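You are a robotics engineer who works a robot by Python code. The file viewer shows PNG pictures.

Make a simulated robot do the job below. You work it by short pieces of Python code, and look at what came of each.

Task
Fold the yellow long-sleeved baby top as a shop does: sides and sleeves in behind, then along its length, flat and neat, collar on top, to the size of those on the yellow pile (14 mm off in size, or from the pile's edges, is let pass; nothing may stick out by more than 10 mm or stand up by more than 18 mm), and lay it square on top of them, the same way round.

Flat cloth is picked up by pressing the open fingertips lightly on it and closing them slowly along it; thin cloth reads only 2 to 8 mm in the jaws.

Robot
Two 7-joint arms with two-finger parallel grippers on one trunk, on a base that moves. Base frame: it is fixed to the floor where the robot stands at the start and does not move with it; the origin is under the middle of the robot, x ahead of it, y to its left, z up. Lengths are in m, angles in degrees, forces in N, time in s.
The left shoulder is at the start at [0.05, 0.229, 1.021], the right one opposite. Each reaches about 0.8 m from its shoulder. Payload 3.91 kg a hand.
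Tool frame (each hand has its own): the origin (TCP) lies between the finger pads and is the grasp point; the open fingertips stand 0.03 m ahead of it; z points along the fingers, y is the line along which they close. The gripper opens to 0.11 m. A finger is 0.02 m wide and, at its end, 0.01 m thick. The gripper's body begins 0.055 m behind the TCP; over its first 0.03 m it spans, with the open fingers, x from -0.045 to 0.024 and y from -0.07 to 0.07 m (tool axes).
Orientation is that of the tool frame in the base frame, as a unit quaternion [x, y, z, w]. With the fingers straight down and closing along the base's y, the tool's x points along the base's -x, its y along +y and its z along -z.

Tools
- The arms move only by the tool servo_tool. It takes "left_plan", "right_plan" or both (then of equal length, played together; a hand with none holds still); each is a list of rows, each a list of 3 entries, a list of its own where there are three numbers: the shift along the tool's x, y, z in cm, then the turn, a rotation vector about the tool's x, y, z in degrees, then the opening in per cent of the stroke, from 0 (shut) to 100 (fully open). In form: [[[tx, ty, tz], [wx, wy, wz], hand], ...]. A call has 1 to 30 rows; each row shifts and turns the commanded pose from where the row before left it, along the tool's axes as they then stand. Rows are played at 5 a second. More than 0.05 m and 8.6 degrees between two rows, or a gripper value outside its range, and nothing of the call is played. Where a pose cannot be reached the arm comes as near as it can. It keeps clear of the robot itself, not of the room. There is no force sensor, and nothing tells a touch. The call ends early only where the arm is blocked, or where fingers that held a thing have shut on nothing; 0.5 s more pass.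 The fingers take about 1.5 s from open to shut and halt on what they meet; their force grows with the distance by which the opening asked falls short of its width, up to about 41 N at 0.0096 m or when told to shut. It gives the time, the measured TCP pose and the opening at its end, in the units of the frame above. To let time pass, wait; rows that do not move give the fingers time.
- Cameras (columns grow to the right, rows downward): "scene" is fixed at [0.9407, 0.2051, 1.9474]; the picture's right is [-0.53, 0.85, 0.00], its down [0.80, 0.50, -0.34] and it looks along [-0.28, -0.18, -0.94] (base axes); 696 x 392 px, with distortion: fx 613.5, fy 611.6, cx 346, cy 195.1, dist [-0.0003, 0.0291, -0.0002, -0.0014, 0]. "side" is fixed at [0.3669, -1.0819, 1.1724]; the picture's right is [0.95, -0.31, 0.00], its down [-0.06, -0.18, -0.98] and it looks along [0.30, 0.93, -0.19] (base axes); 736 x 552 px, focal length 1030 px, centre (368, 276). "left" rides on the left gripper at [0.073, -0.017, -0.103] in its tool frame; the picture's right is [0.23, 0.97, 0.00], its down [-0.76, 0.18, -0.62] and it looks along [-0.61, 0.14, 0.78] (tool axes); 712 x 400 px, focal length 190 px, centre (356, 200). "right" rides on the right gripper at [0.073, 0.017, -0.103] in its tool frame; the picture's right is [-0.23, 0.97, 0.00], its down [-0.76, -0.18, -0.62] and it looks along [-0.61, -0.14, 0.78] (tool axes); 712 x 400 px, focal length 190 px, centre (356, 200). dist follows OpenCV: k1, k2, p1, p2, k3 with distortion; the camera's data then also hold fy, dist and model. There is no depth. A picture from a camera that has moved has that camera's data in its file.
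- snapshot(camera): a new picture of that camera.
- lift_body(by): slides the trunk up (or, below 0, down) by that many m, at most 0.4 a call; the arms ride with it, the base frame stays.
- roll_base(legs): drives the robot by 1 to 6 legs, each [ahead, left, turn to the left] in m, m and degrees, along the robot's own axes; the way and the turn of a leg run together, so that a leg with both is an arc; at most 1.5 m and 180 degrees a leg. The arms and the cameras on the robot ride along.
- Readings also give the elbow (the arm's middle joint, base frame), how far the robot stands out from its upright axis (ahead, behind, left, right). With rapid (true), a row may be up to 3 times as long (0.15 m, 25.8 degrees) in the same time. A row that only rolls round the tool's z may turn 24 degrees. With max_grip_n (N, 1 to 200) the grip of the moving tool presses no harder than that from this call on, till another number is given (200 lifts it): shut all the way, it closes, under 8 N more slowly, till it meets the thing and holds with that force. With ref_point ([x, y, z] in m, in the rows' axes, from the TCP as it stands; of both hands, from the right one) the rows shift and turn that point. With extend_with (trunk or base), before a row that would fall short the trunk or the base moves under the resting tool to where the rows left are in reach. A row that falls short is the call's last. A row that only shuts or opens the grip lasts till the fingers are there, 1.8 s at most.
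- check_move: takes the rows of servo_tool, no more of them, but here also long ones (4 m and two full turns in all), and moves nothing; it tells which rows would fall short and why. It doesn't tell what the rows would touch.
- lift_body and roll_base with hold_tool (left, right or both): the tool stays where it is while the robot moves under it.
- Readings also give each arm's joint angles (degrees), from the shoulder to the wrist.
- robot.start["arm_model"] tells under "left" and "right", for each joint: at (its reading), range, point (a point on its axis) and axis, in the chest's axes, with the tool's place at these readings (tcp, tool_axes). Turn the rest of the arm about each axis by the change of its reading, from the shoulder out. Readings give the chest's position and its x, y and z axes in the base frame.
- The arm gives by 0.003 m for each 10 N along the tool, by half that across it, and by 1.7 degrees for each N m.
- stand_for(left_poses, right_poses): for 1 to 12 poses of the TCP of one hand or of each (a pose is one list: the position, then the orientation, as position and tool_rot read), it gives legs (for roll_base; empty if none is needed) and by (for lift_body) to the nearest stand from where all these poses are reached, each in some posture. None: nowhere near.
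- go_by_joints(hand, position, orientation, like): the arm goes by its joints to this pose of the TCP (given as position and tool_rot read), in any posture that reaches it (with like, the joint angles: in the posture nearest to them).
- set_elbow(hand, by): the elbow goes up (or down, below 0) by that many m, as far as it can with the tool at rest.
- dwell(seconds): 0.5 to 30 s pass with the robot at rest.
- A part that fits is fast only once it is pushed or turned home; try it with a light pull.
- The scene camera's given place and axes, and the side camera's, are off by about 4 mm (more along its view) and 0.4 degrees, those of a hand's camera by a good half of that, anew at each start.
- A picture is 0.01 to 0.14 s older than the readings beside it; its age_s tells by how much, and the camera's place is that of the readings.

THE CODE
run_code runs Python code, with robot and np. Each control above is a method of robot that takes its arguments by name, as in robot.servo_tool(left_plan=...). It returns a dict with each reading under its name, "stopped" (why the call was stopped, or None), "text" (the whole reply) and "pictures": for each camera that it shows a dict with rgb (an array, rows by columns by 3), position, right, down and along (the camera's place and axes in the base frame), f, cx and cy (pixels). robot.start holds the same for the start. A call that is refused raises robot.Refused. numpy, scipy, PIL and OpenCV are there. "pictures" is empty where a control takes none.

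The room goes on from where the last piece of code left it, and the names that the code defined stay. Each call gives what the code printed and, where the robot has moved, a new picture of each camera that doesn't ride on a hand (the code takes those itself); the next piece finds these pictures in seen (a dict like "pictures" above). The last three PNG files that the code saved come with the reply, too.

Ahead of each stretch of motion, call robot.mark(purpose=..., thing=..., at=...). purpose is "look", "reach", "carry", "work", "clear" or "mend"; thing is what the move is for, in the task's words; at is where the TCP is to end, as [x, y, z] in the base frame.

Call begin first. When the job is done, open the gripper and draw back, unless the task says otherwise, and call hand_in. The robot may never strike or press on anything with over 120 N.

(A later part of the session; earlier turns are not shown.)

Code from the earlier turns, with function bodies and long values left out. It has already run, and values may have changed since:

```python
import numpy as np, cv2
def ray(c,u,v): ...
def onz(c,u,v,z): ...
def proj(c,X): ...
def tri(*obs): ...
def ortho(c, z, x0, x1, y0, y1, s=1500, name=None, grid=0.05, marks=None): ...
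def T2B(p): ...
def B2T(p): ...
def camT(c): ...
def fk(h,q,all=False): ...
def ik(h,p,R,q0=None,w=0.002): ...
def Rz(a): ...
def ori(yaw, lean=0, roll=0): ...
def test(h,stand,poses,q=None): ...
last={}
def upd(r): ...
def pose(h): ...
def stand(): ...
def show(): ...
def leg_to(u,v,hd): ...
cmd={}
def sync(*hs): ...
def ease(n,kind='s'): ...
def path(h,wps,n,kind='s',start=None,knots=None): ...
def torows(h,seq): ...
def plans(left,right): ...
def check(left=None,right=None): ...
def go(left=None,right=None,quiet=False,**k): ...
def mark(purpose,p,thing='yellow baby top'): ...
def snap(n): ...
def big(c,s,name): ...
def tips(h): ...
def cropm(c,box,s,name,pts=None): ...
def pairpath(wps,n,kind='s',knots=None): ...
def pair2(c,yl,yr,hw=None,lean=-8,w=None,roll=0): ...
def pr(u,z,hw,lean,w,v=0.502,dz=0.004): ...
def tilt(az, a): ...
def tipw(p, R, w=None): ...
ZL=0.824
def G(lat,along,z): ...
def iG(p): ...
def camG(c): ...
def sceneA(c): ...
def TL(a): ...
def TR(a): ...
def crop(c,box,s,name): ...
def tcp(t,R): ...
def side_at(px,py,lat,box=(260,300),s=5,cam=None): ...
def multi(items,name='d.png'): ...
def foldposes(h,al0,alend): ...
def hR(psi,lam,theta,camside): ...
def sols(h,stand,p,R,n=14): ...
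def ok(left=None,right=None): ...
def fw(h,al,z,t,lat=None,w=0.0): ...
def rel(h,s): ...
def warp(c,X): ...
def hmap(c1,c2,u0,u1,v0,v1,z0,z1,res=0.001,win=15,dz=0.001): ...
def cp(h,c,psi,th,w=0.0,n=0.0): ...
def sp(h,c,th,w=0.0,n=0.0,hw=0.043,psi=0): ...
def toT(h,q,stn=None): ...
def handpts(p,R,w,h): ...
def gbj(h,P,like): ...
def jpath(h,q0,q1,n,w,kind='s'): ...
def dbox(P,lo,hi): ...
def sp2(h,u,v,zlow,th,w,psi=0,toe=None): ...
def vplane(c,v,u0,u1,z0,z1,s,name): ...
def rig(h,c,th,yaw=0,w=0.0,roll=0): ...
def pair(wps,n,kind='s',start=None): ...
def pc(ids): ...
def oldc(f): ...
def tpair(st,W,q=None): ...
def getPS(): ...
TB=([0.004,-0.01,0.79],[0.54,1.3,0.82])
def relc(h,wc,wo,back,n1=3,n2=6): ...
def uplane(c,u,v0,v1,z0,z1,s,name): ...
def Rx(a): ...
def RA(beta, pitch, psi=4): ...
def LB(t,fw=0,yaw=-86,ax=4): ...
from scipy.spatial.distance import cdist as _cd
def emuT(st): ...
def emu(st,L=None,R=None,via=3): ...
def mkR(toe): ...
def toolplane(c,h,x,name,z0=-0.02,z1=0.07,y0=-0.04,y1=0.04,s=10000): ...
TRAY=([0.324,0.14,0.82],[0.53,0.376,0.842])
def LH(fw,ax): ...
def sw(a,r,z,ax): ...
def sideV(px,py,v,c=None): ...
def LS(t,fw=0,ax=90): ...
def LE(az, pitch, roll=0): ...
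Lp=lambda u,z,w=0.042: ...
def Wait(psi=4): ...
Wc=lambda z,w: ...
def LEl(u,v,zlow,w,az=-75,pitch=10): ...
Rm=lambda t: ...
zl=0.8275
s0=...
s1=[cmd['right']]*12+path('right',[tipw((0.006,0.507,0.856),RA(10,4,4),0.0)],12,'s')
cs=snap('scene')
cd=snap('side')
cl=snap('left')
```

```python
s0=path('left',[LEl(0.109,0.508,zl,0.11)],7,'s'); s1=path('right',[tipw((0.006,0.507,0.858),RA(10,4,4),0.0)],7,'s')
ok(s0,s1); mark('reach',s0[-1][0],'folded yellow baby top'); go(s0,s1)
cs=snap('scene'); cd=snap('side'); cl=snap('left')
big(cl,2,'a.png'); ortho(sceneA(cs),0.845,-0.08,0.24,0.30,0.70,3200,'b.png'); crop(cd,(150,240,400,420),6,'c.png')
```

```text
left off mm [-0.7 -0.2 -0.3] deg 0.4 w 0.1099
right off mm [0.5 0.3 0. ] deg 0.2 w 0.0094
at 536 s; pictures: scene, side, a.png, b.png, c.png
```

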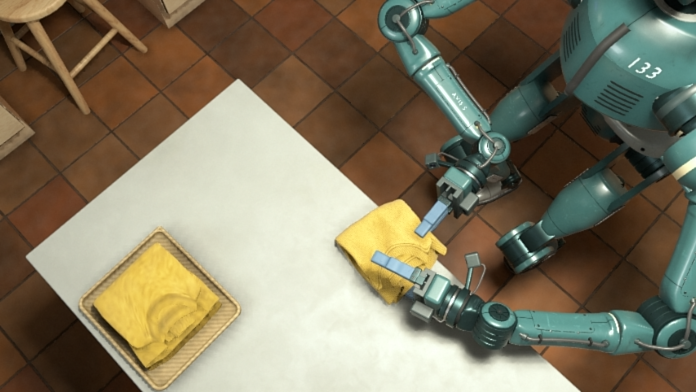

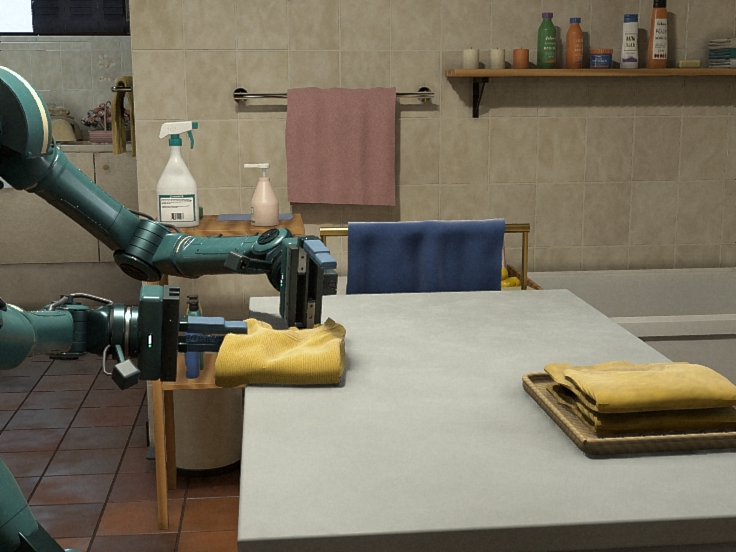

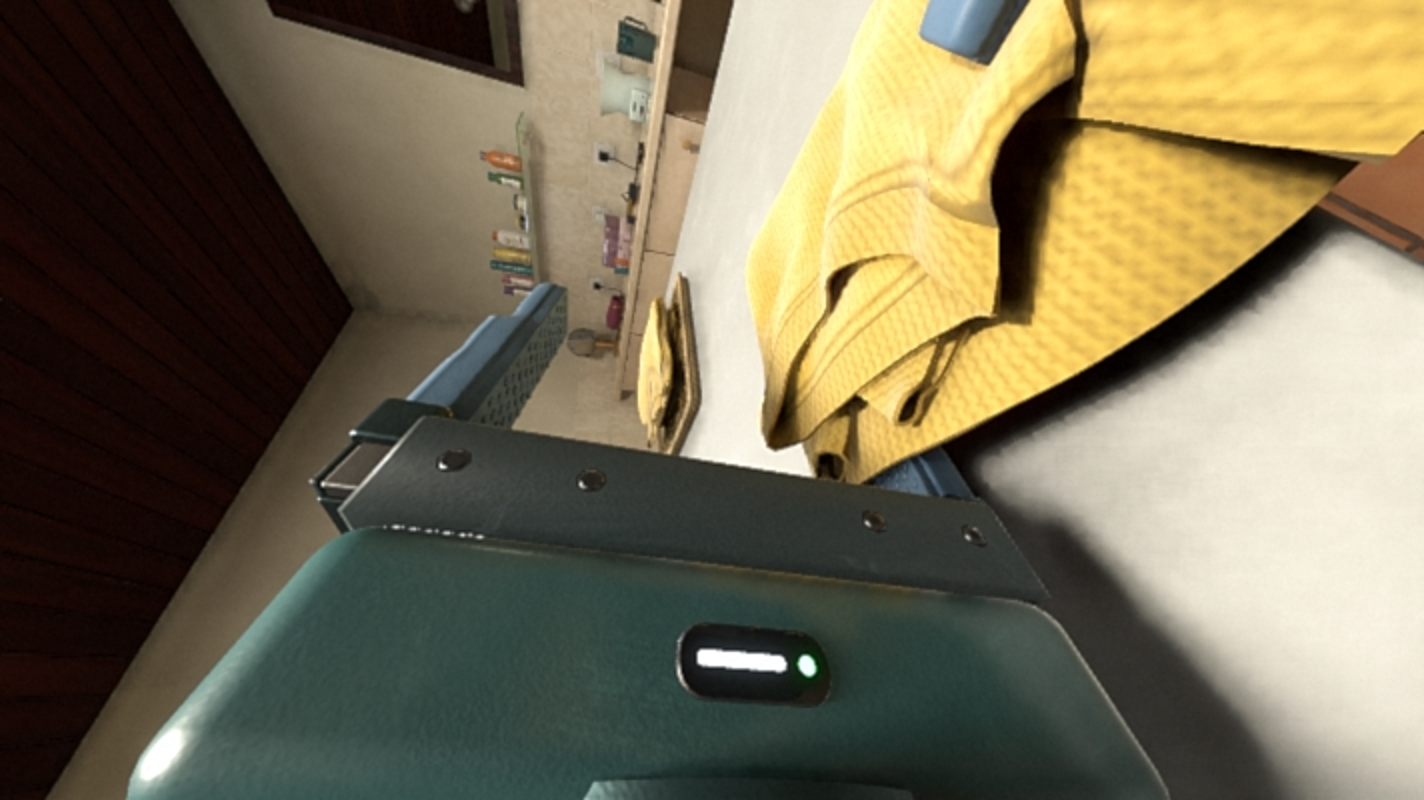

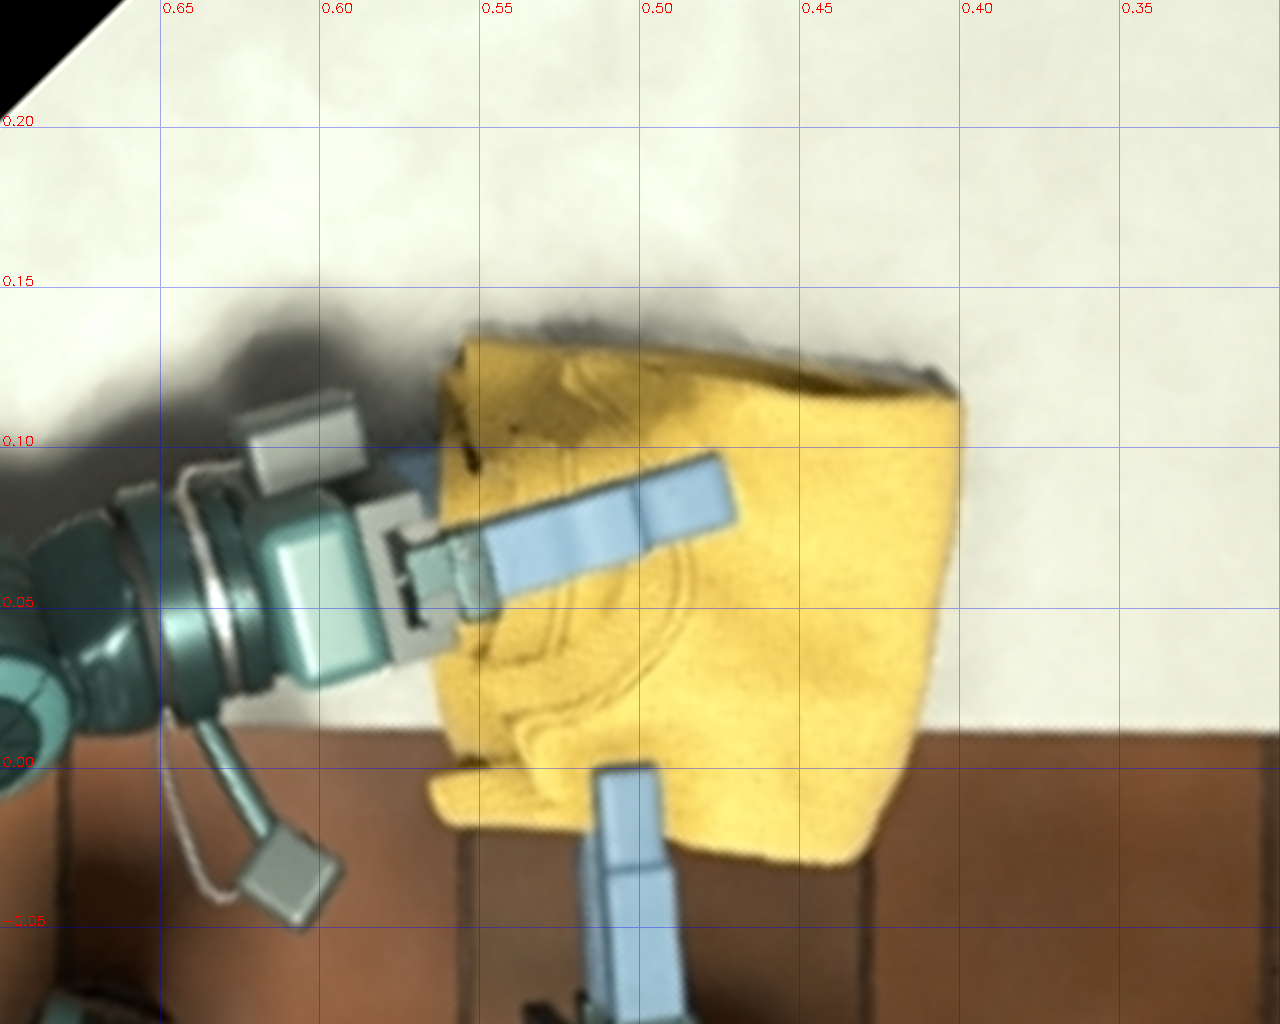

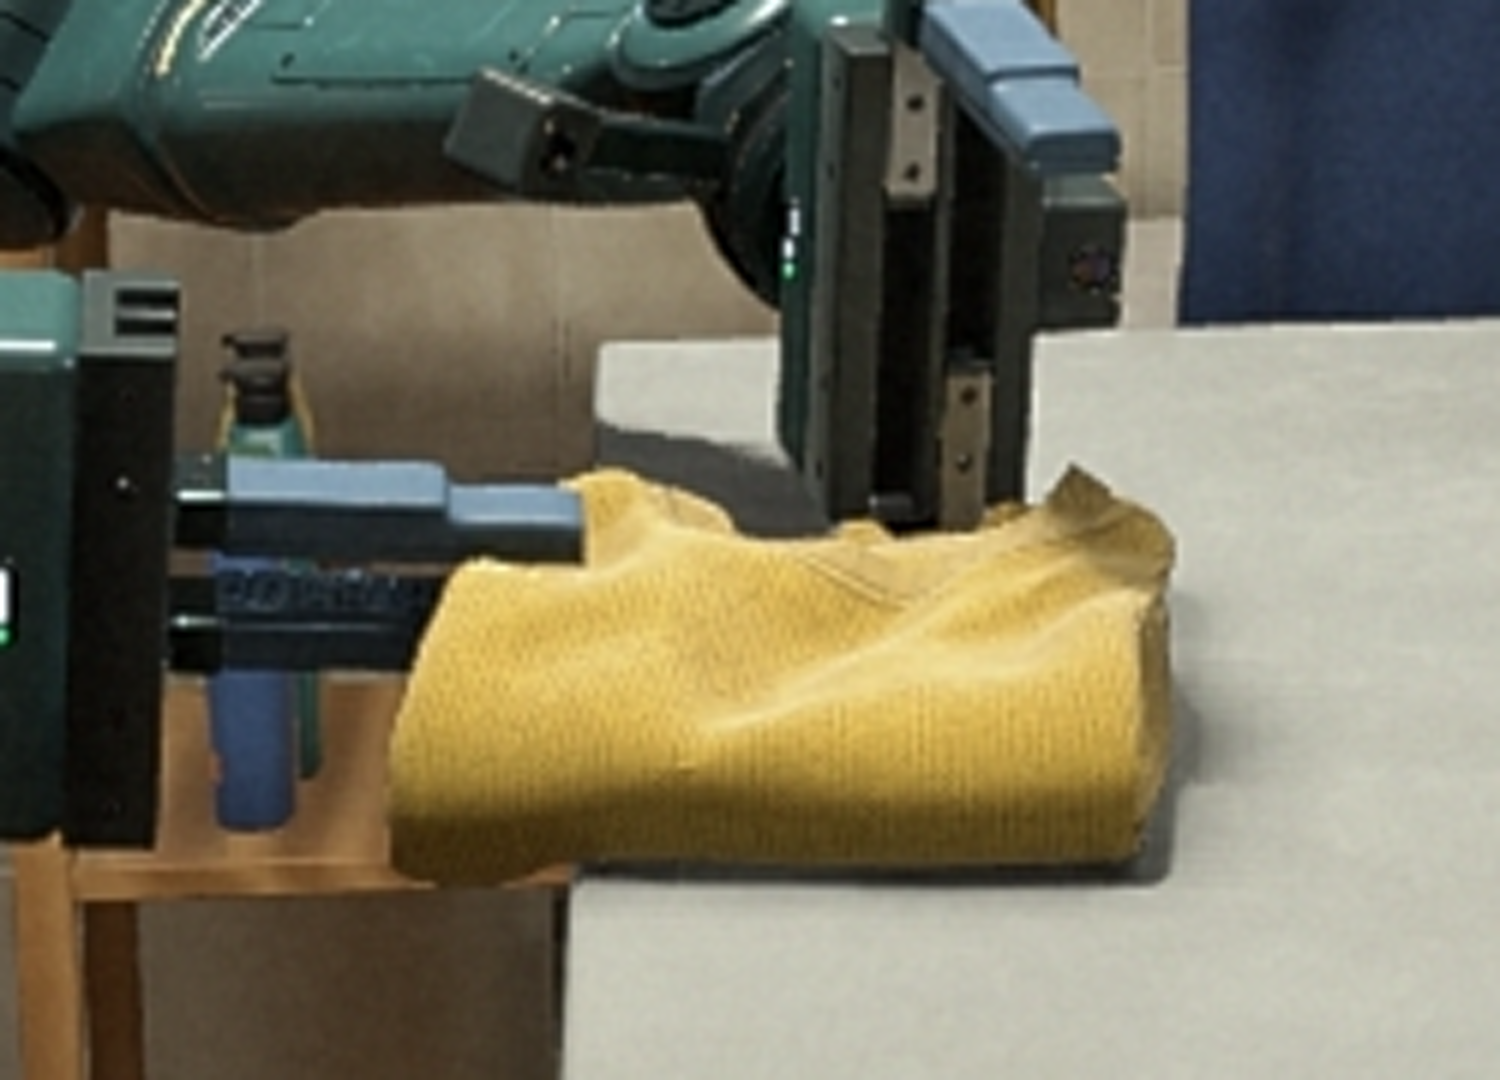

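```python
def LX(d,az=-75): return Rx(d)@LE(az,10)
Lc=tipw((0.112,0.493,0.889),LX(16),0.014); Rc=tipw((0.004,0.497,0.884),RA(26,0,4),0.0)
s0=path('left',[Lc],9,'l'); s0+=[(Lc[0],Lc[1],0.0)]
s1=path('right',[Rc],9,'l'); s1+=[s1[-1]]
print(min(handpts(a[0],a[1],0.11,'left')[:,2].min()-ZL for a in s0),min(_cd(handpts(*a,'left'),handpts(b[0],b[1],0.01,'right')).min() for a,b in zip(s0,s1)))
ok(s0,s1); mark('reach',s0[-1][0],'folded yellow baby top'); go(s0,s1,max_grip_n=15); show()
cs=snap('scene'); cd=snap('side'); cl=snap('left')
big(cl,2,'a.png'); ortho(sceneA(cs),0.87,-0.08,0.24,0.30,0.70,3200,'b.png'); crop(cd,(150,240,400,420),6,'c.png')
```

```text
-0.00043817681761693095 0.08013898141200619
left off mm [-0.3 -1.  -0.2] deg 0.3 w 0.0083
right off mm [-0.1 -0.1  0.3] deg 0.2 w 0.0092
t 544.0 stopped None stand [ -0.471   0.584 -18.3     1.105]
left [0.104  0.518  0.9017] z [ 0.256 -0.867 -0.428] y [-0.05   0.431 -0.901] w 0.0083 [45.9, 43.8, -50.3, 95.9, 85.7, -37.0, 57.8]
right [-0.026   0.4948  0.8843] z [ 0.997  0.073 -0.   ] y [-0.032  0.435 -0.9  ] w 0.0092 [57.8, 19.0, -102.5, 110.8, -39.3, -76.1, 34.9]
at 545 s; pictures: scene, side, a.png, b.png, c.png
```

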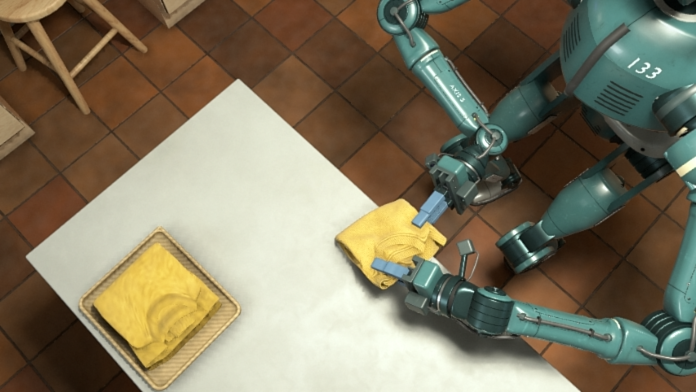

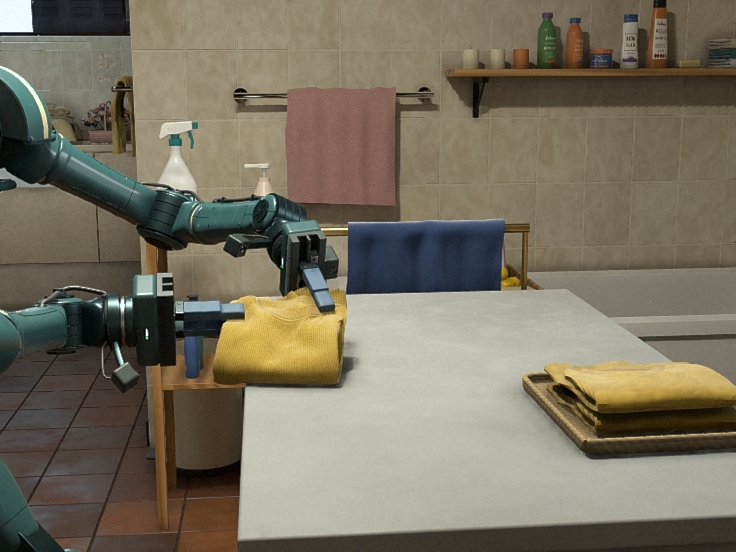

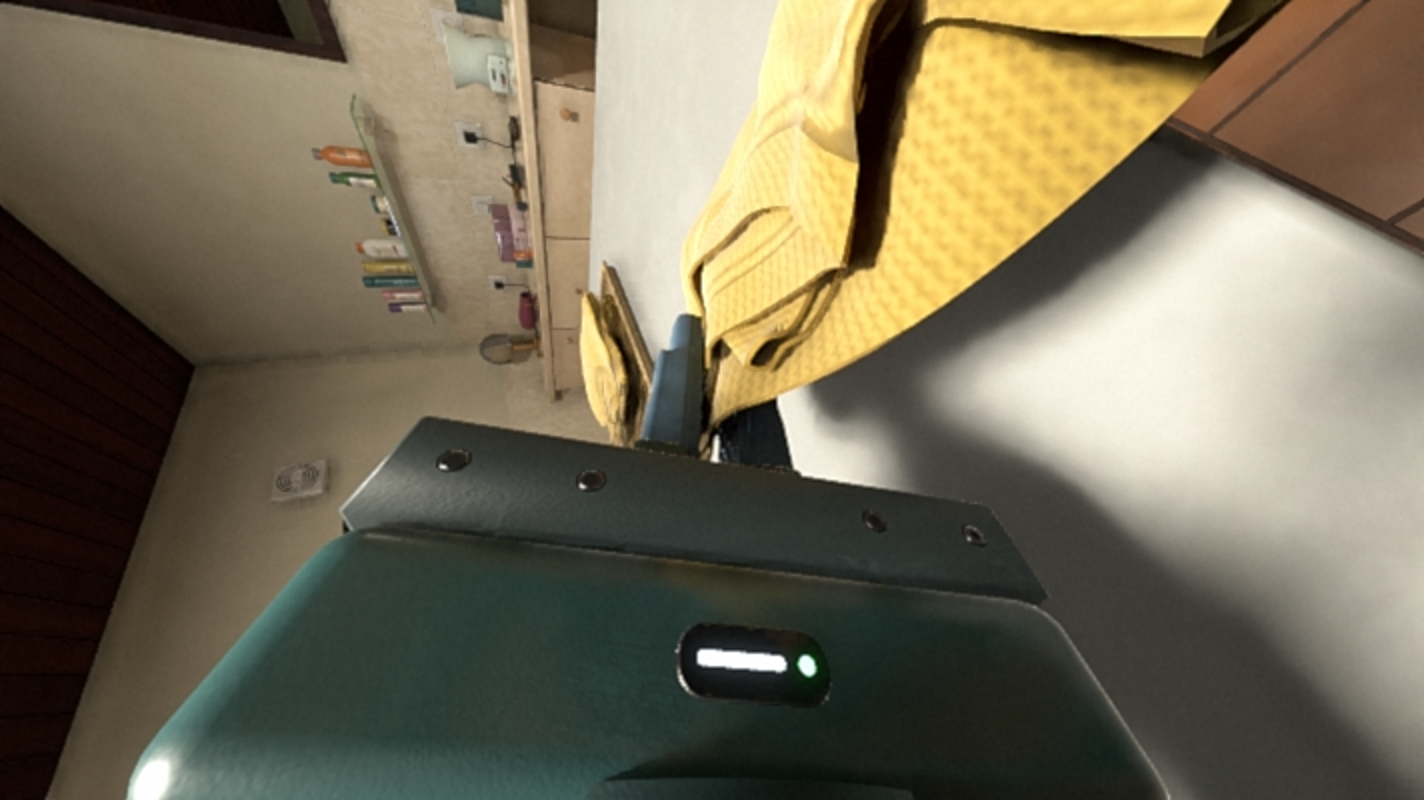

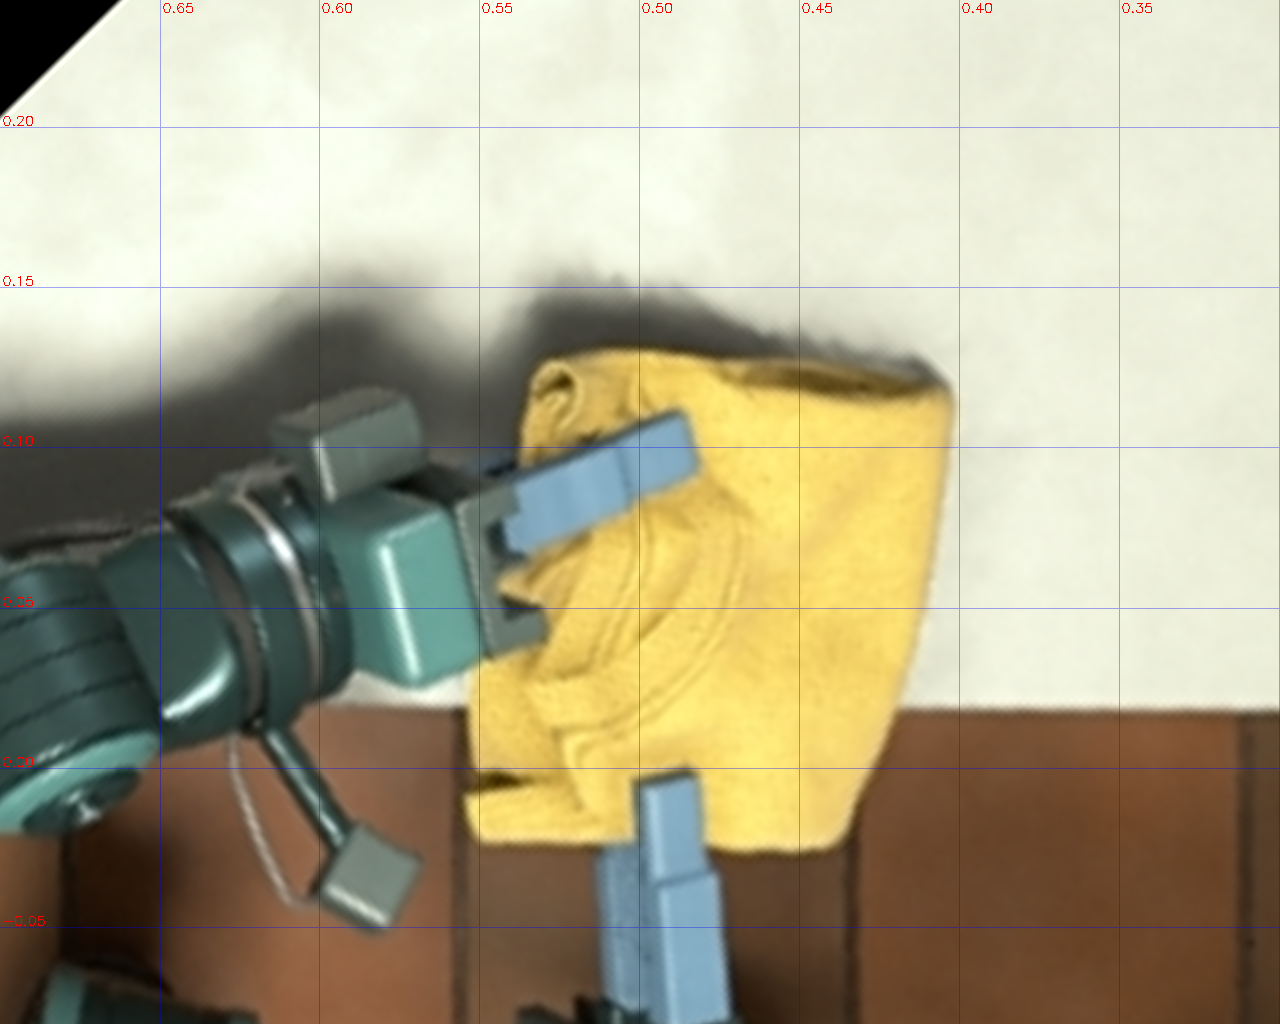

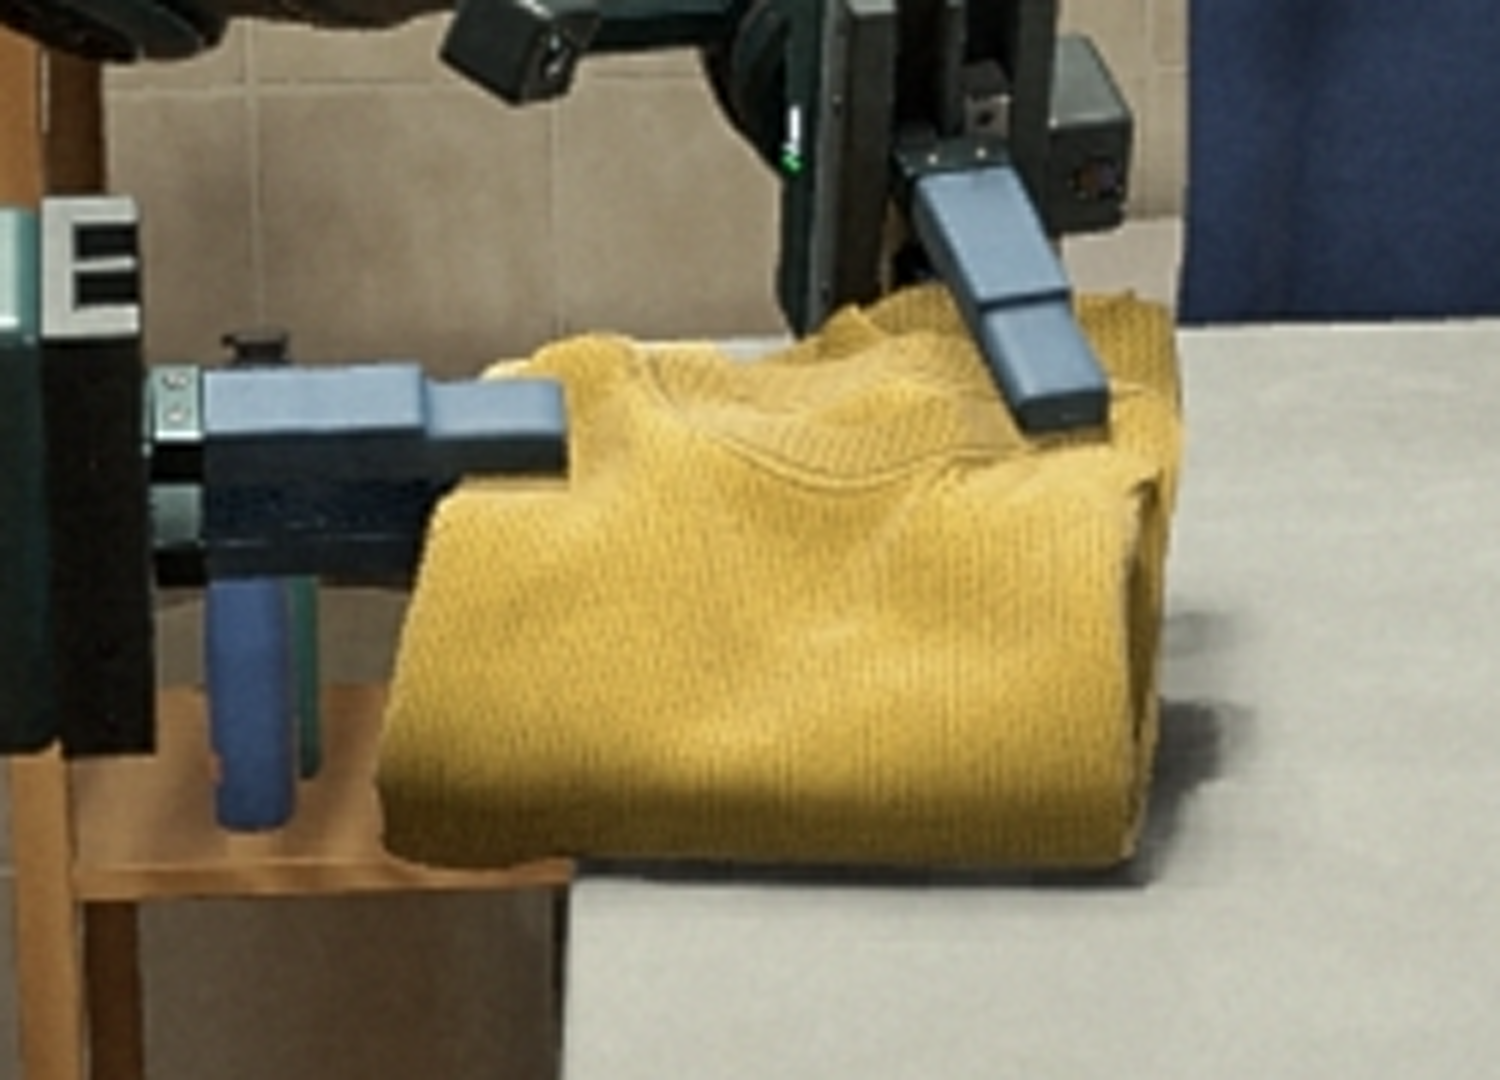

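```python
print({k:v for k,v in last.items() if 'stand' in k or 'out' in k or 'base' in k or 'elbow' in k})
G0={h:cmd[h] for h in('left','right')}
tp=lambda P:P[0]+0.03*P[1][:,2]
c0=(tp(G0['left'])+tp(G0['right']))/2; print(c0)
def pr(h,c,roll=26,yaw=0,extra=0):
    """pose of hand h with the midpoint of the two grips at c, the package sloping by roll; extra pitches the right hand down"""
    M=Rz(yaw)@Rx(roll-26); t=np.array(c,float)+M@(tp(G0[h])-c0); R=M@G0[h][1]
    if h=='right' and extra: R=Rz(yaw)@RA(roll,extra,4)
    return tipw(t,R,0.0)
qL=np.array(last['left_joint angles']); qR=np.array(last['right_joint angles'])
lift=[((0.075,0.485,0.93),36,0),((0.13,0.465,0.995),46,0),((0.218,0.44,1.01),46,0)]
print('here')
qL2=test('left',stand(),[pr('left',c,r)[:2] for c,r,e in lift],qL); qR2=test('right',stand(),[pr('right',c,r,0,e)[:2] for c,r,e in lift],qR)
lay=[((0.425,0.235,1.01),46,0),((0.425,0.25,0.96),42,3),((0.425,0.275,0.915),28,8),((0.425,0.284,0.888),16,12)]
for st in[(-0.28,0.37,-22,1.105),(-0.30,0.35,-28,1.105),(-0.30,0.38,-20,1.105)]:
    print(st); test('left',st,[pr('left',c,r)[:2] for c,r,e in lay],qL2); test('right',st,[pr('right',c,r,0,e)[:2] for c,r,e in lay],qR2)
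for c,r,e in lay:
    a=pr('left',c,r);b=pr('right',c,r,0,e); PL=handpts(a[0],a[1],0.009,'left'); PR=handpts(b[0],b[1],0.009,'right')
    print('L tb %.3f tray %.3f | R tb %.3f tray %.3f'%(dbox(PL,*TB),dbox(PL,*TRAY),dbox(PR,*TB),dbox(PR,*TRAY)))
```

```text
{'left_elbow': [0.5759, 0.5909, 0.951], 'right_elbow': [0.2659, -0.09, 0.9421], 'stands out': [0.59, 0.3, 0.51, 0.37], "left joints allow a turn about the tool's z of": [230.0, -110.0], "right joints allow a turn about the tool's z of": [180.0, -250.0], 'right hand out of reach, approached as far as the arm can': 'row 5 (row 5: joint 4 at its end (1 is at the shoulder); short by 0.008 m and 0.0 degrees)'}
[0.058  0.495  0.8865]
here
left [0.121 0.506 0.949] [ 59.  41. -53.  94.  79. -51.  68.] err 0.0000 0.0 elb [ 0.27  0.42 -0.12]
left [0.176 0.482 1.018] [ 76.  29. -56.  73.  80. -67.  63.] err 0.0000 0.0 elb [ 0.32  0.37 -0.06]
left [0.264 0.457 1.033] [ 89.   8. -53.  23.  85. -68.  35.] err 0.0000 0.0 elb [0.36 0.26 0.01]
right [-0.009  0.485  0.928] [ 60.  20. -97. 114. -34. -74.  40.] err 0.0000 0.0 elb [ 0.31 -0.32 -0.15]
right [0.046 0.466 0.993] [ 66.  21. -87. 109. -24. -66.  44.] err 0.0000 0.0 elb [ 0.32 -0.32 -0.12]
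right [0.134 0.441 1.008] [ 71.  17. -84.  90. -20. -51.  47.] err 0.0000 0.0 elb [ 0.34 -0.3  -0.1 ]
(-0.28, 0.37, -22, 1.105)
left [0.471 0.252 1.033] [ 88.  14. -53.  26.  85. -69.  35.] err 0.0000 0.0 elb [0.35 0.29 0.  ]
left [0.471 0.269 0.981] [ 79.  20. -50.  36.  87. -64.  35.] err 0.0000 0.0 elb [ 0.34  0.32 -0.05]
left [0.471 0.298 0.931] [ 66.  25. -39.  40.  98. -57.  23.] err 0.0000 0.0 elb [ 0.32  0.35 -0.1 ]
left [0.471 0.31  0.899] [ 60.  22. -29.  33. 108. -58.   7.] err 0.0000 0.0 elb [ 0.31  0.34 -0.13]
right [0.341 0.236 1.008] [ 73.   8. -86.  81. -20. -47.  49.] err 0.0000 0.0 elb [ 0.35 -0.25 -0.09]
right [0.341 0.251 0.96 ] [ 69.   6. -87.  78. -20. -46.  45.] err 0.0000 0.0 elb [ 0.34 -0.24 -0.11]
right [0.341 0.275 0.917] [ 71.   1. -95.  73. -16. -47.  34.] err 0.0000 0.0 elb [ 0.34 -0.22 -0.1 ]
right [0.342 0.283 0.891] [  73.   -1. -100.   70.  -10.  -47.   25.] err 0.0000 0.0 elb [ 0.34 -0.2  -0.09]
(-0.3, 0.35, -28, 1.105)
left [0.471 0.252 1.033] [ 85.  27. -51.  35.  85. -70.  37.] err 0.0000 0.0 elb [ 0.33  0.36 -0.01]
left [0.471 0.269 0.981] [ 76.  32. -48.  41.  89. -65.  35.] err 0.0000 0.0 elb [ 0.32  0.38 -0.05]
left [0.471 0.298 0.931] [ 63.  35. -36.  43. 101. -59.  22.] err 0.0000 0.0 elb [ 0.29  0.4  -0.11]
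left [0.471 0.31  0.899] [ 57.  32. -26.  35. 111. -60.   6.] err 0.0000 0.0 elb [ 0.28  0.38 -0.13]
right [0.341 0.236 1.008] [ 73.  -6. -85.  66. -22. -39.  49.] err 0.0000 0.0 elb [ 0.34 -0.18 -0.09]
right [0.341 0.251 0.96 ] [ 70.  -9. -88.  62. -21. -39.  46.] err 0.0000 0.0 elb [ 0.34 -0.16 -0.1 ]
right [0.341 0.275 0.917] [ 71. -14. -95.  55. -16. -39.  35.] err 0.0000 0.0 elb [ 0.33 -0.14 -0.1 ]
right [0.342 0.283 0.891] [  72.  -16. -101.   51.  -10.  -38.   25.] err 0.0000 0.0 elb [ 0.33 -0.12 -0.09]
(-0.3, 0.38, -20, 1.105)
left [0.471 0.252 1.033] [ 93.   4. -52.   8.  87. -64.  25.] err 0.0125 3.1 elb [0.36 0.24 0.03]
left [0.471 0.269 0.981] [ 87.   6. -50.   8.  91. -62.  19.] err 0.0066 1.6 elb [ 0.36  0.25 -0.  ]
left [0.471 0.298 0.931] [ 79.  11. -41.   8. 104. -60.   5.] err 0.0025 0.6 elb [ 0.35  0.28 -0.04]
left [0.471 0.31  0.899] [ 72.  13. -31.   7. 112. -60.  -6.] err 0.0076 1.8 elb [ 0.35  0.29 -0.08]
right [0.341 0.236 1.008] [ 73.  10. -85.  78. -20. -44.  49.] err 0.0000 0.0 elb [ 0.35 -0.26 -0.09]
right [0.341 0.251 0.96 ] [ 70.   7. -87.  75. -20. -43.  45.] err 0.0000 0.0 elb [ 0.34 -0.25 -0.11]
right [0.341 0.275 0.917] [ 71.   3. -94.  70. -16. -45.  35.] err 0.0000 0.0 elb [ 0.34 -0.22 -0.1 ]
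right [0.342 0.283 0.891] [  73.    0. -100.   66.  -10.  -44.   25.] err 0.0000 0.0 elb [ 0.35 -0.21 -0.09]
L tb 0.177 tray 0.155 | R tb 0.088 tray 0.095
L tb 0.127 tray 0.105 | R tb 0.051 tray 0.066
L tb 0.072 tray 0.050 | R tb 0.030 tray 0.049
L tb 0.026 tray 0.004 | R tb 0.009 tray 0.023
at 545 s; pictures: none, as the robot has not moved
```

```python
def prs(W,n,kind='s',knots=None):
    if knots is None:
        c=[ (tp(cmd['left'])+tp(cmd['right']))/2]+[np.array(w[0]) for w in W]; d=np.cumsum([np.linalg.norm(b-a)+1e-4 for a,b in zip(c,c[1:])]); knots=d/d[-1]
    return (path('left',[pr('left',w[0],w[1],w[3]) for w in W],n,kind,knots=knots),path('right',[pr('right',w[0],w[1],w[3],w[2]) for w in W],n,kind,knots=knots))
s0,s1=prs([((0.064,0.478,0.925),36,0,0),((0.095,0.466,0.975),45,0,0),((0.150,0.467,1.000),46,0,0),((0.205,0.470,1.005),46,0,0)],24)
check(s0,s1); print(min(dbox(handpts(b[0],b[1],0.01,'right'),*TB) for b in s1))
ok(s0,s1); mark('carry',s0[-1][0],'folded yellow baby top'); go(s0,s1); show()
cs=snap('scene'); cd=snap('side'); cl=snap('left'); cr=snap('right')
big(cl,2,'a.png'); big(cr,2,'b.png'); crop(cd,(260,130,560,400),5,'c.png')
```

```text
left_plan 24 max step cm 1.3 deg 2.2
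right_plan 24 max step cm 1.2 deg 2.2
every row is in reach
0.046866118038339066
left off mm [-0.9 -1.3 -0.1] deg 0.2 w 0.0083
right off mm [-0.4  1.1 -0.3] deg 0.2 w 0.0092
t 550.8 stopped None stand [ -0.471   0.584 -18.3     1.104]
left [0.2505 0.486  1.0276] z [ 0.254 -0.667 -0.7  ] y [-0.048  0.714 -0.698] w 0.0083 [83.5, 17.6, -53.6, 41.8, 84.3, -68.8, 43.2]
right [0.1207 0.4719 1.0023] z [0.998 0.064 0.022] y [-0.031  0.716 -0.697] w 0.0092 [69.8, 13.4, -85.0, 92.0, -20.5, -55.8, 45.7]
at 552 s; pictures: scene, side, a.png, b.png, c.png
```

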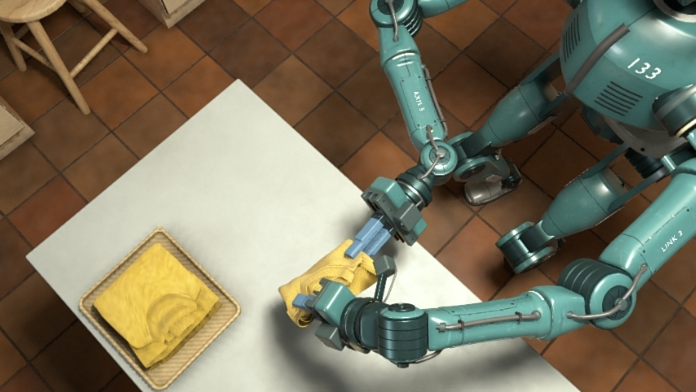

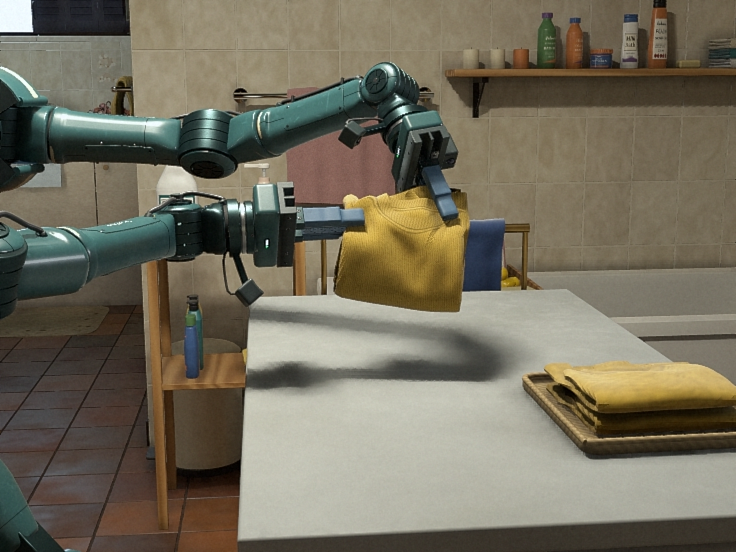

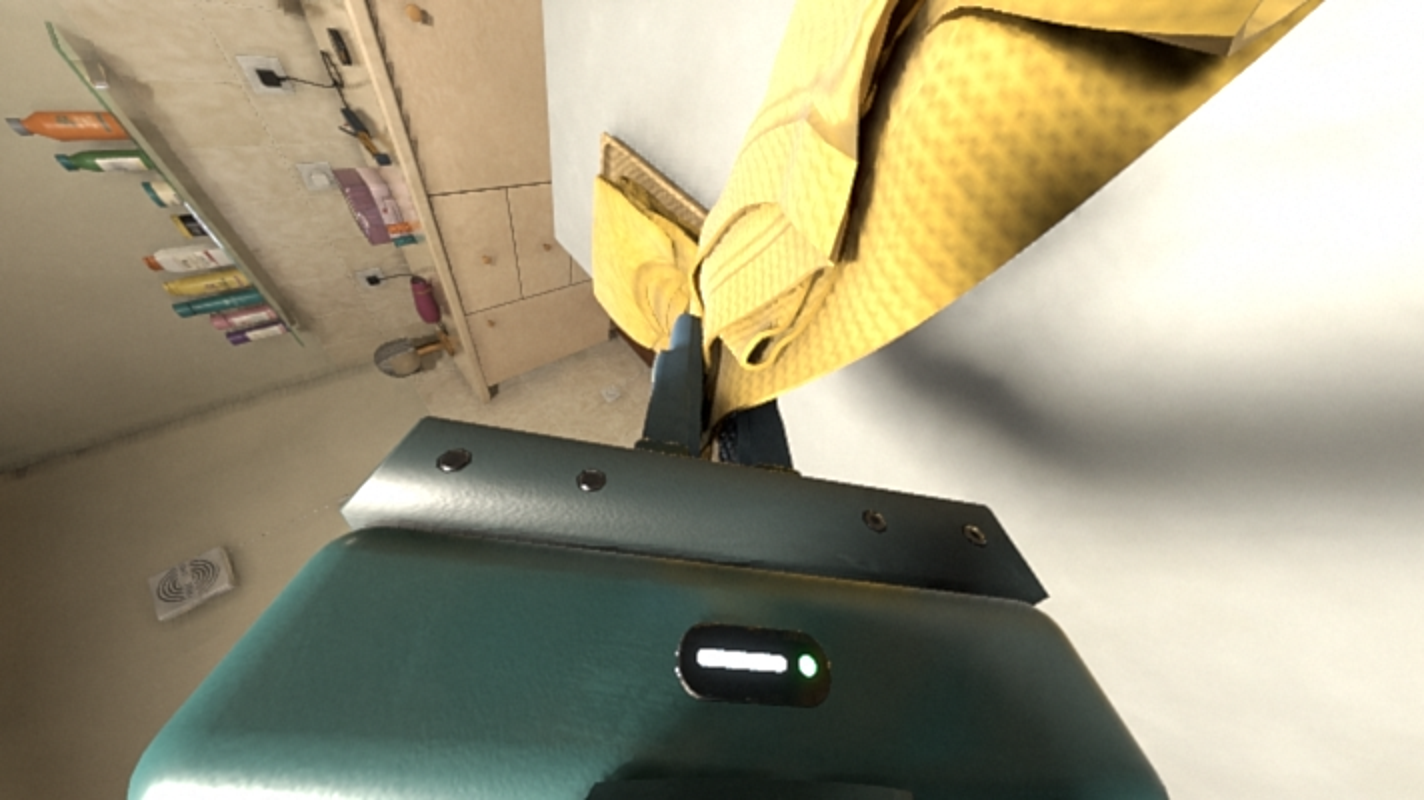

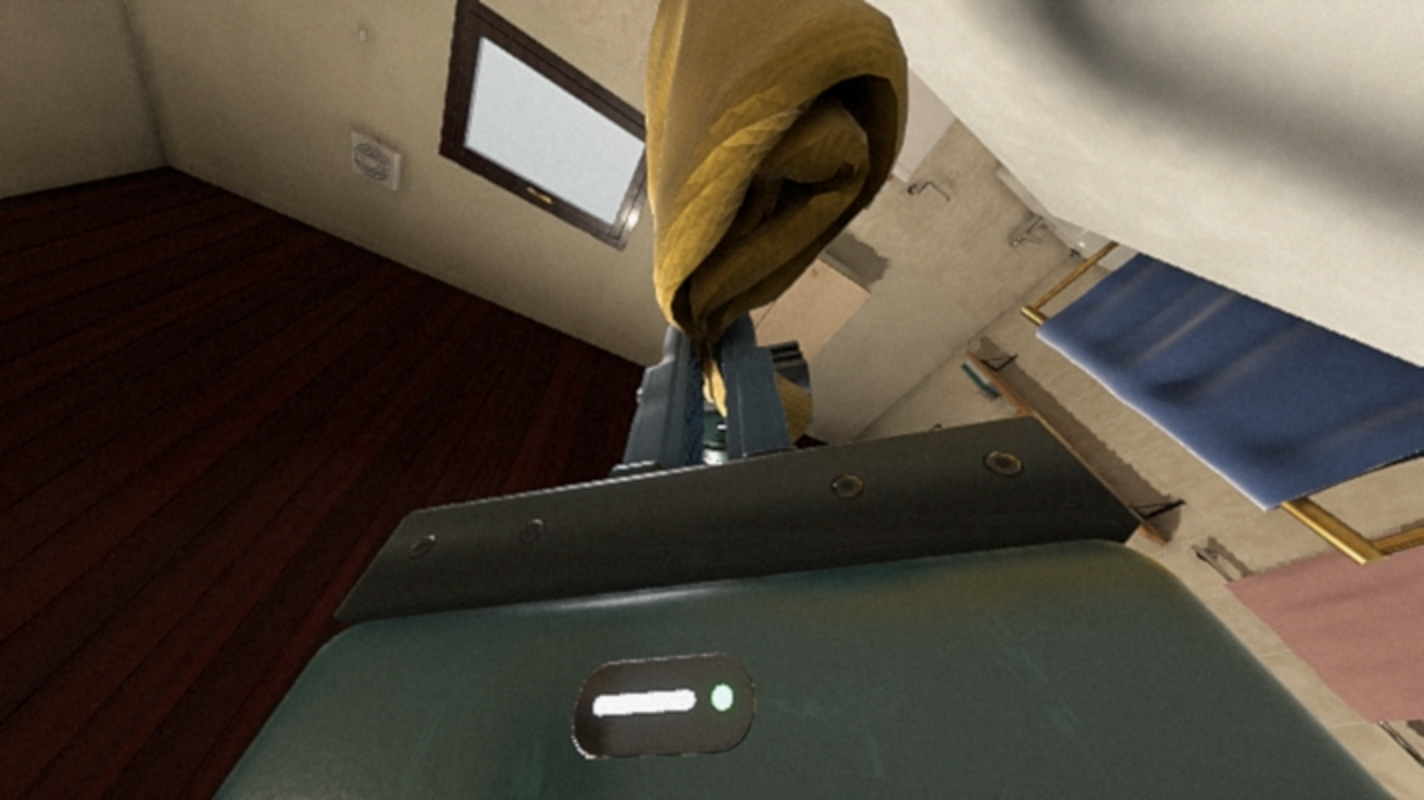

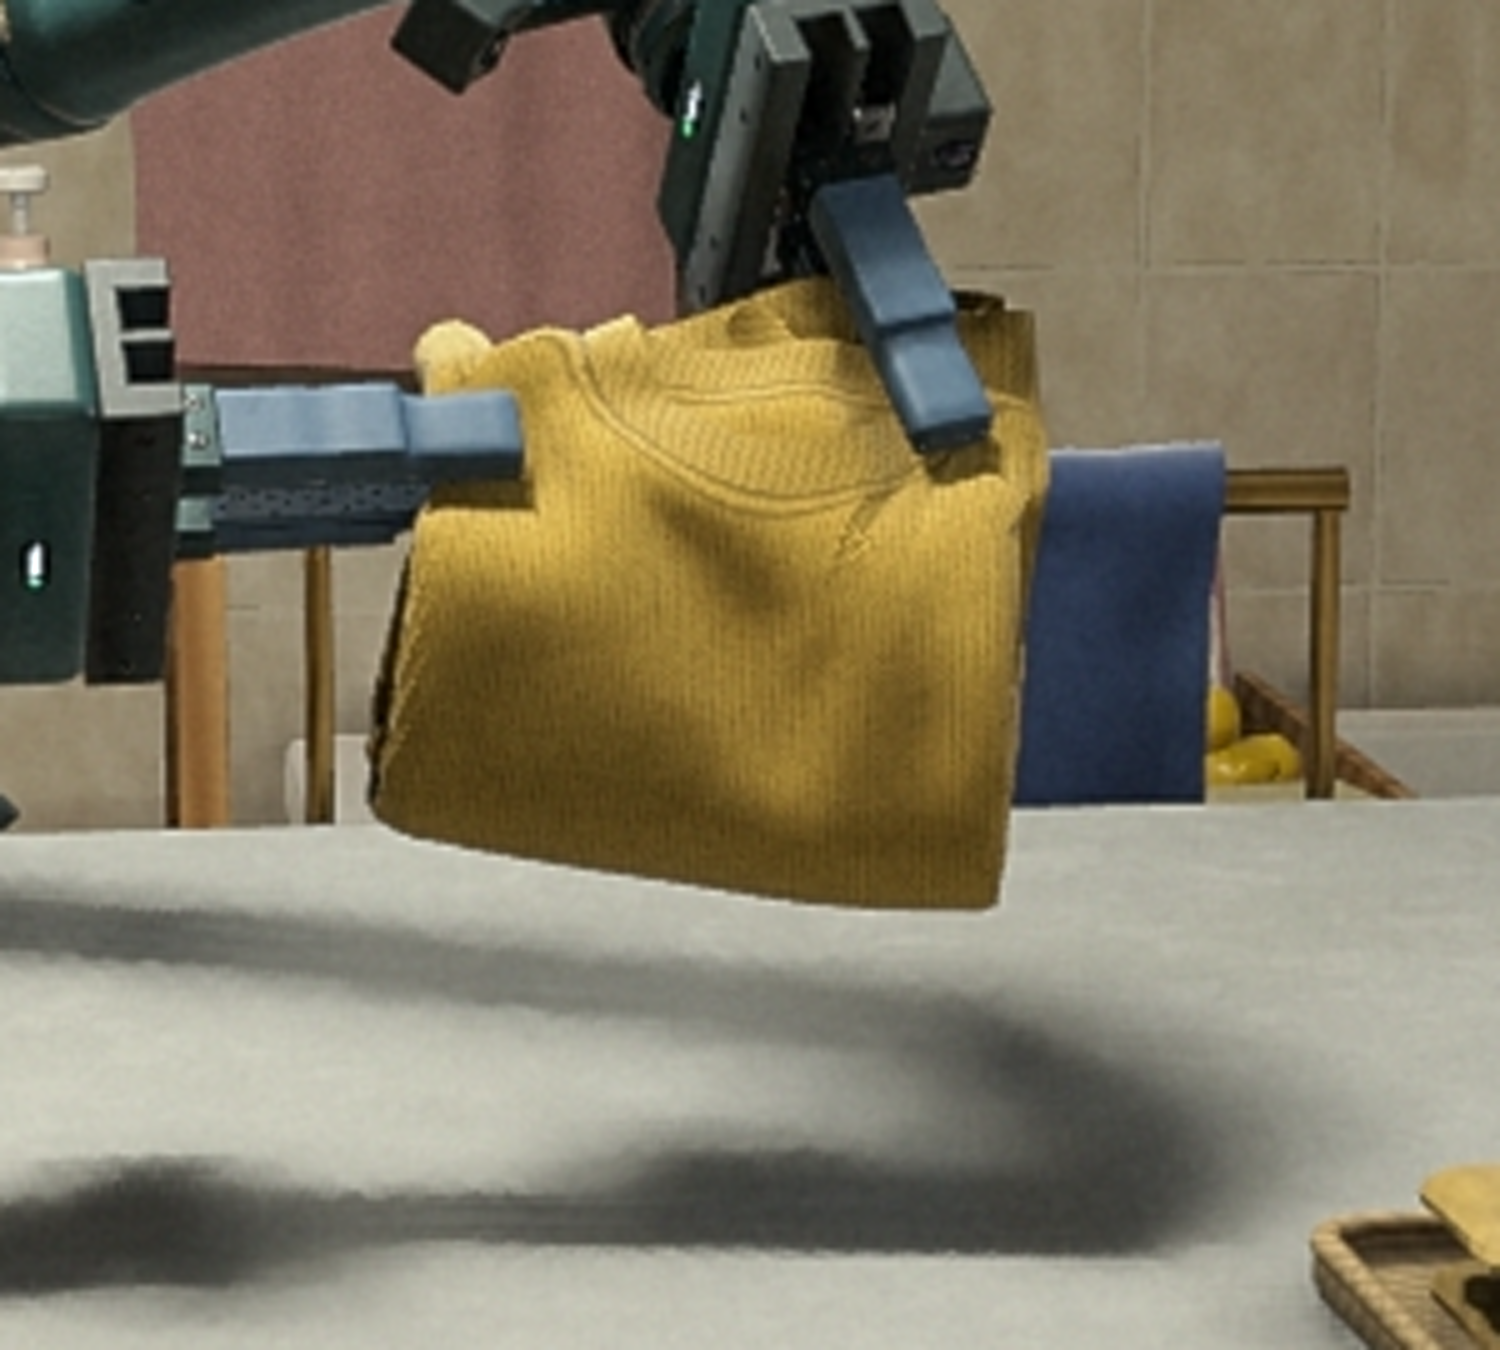

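```python
vplane(cd,0.44,0.09,0.32,0.86,1.06,5000,'a.png')
ortho(sceneA(cs),0.94,0.08,0.32,0.36,0.60,4000,'b.png',grid=0.02)
uplane(cr,0.13,0.38,0.56,0.88,1.04,6000,'c.png')
```

```text
at 552 s; pictures: a.png, b.png, c.png
```

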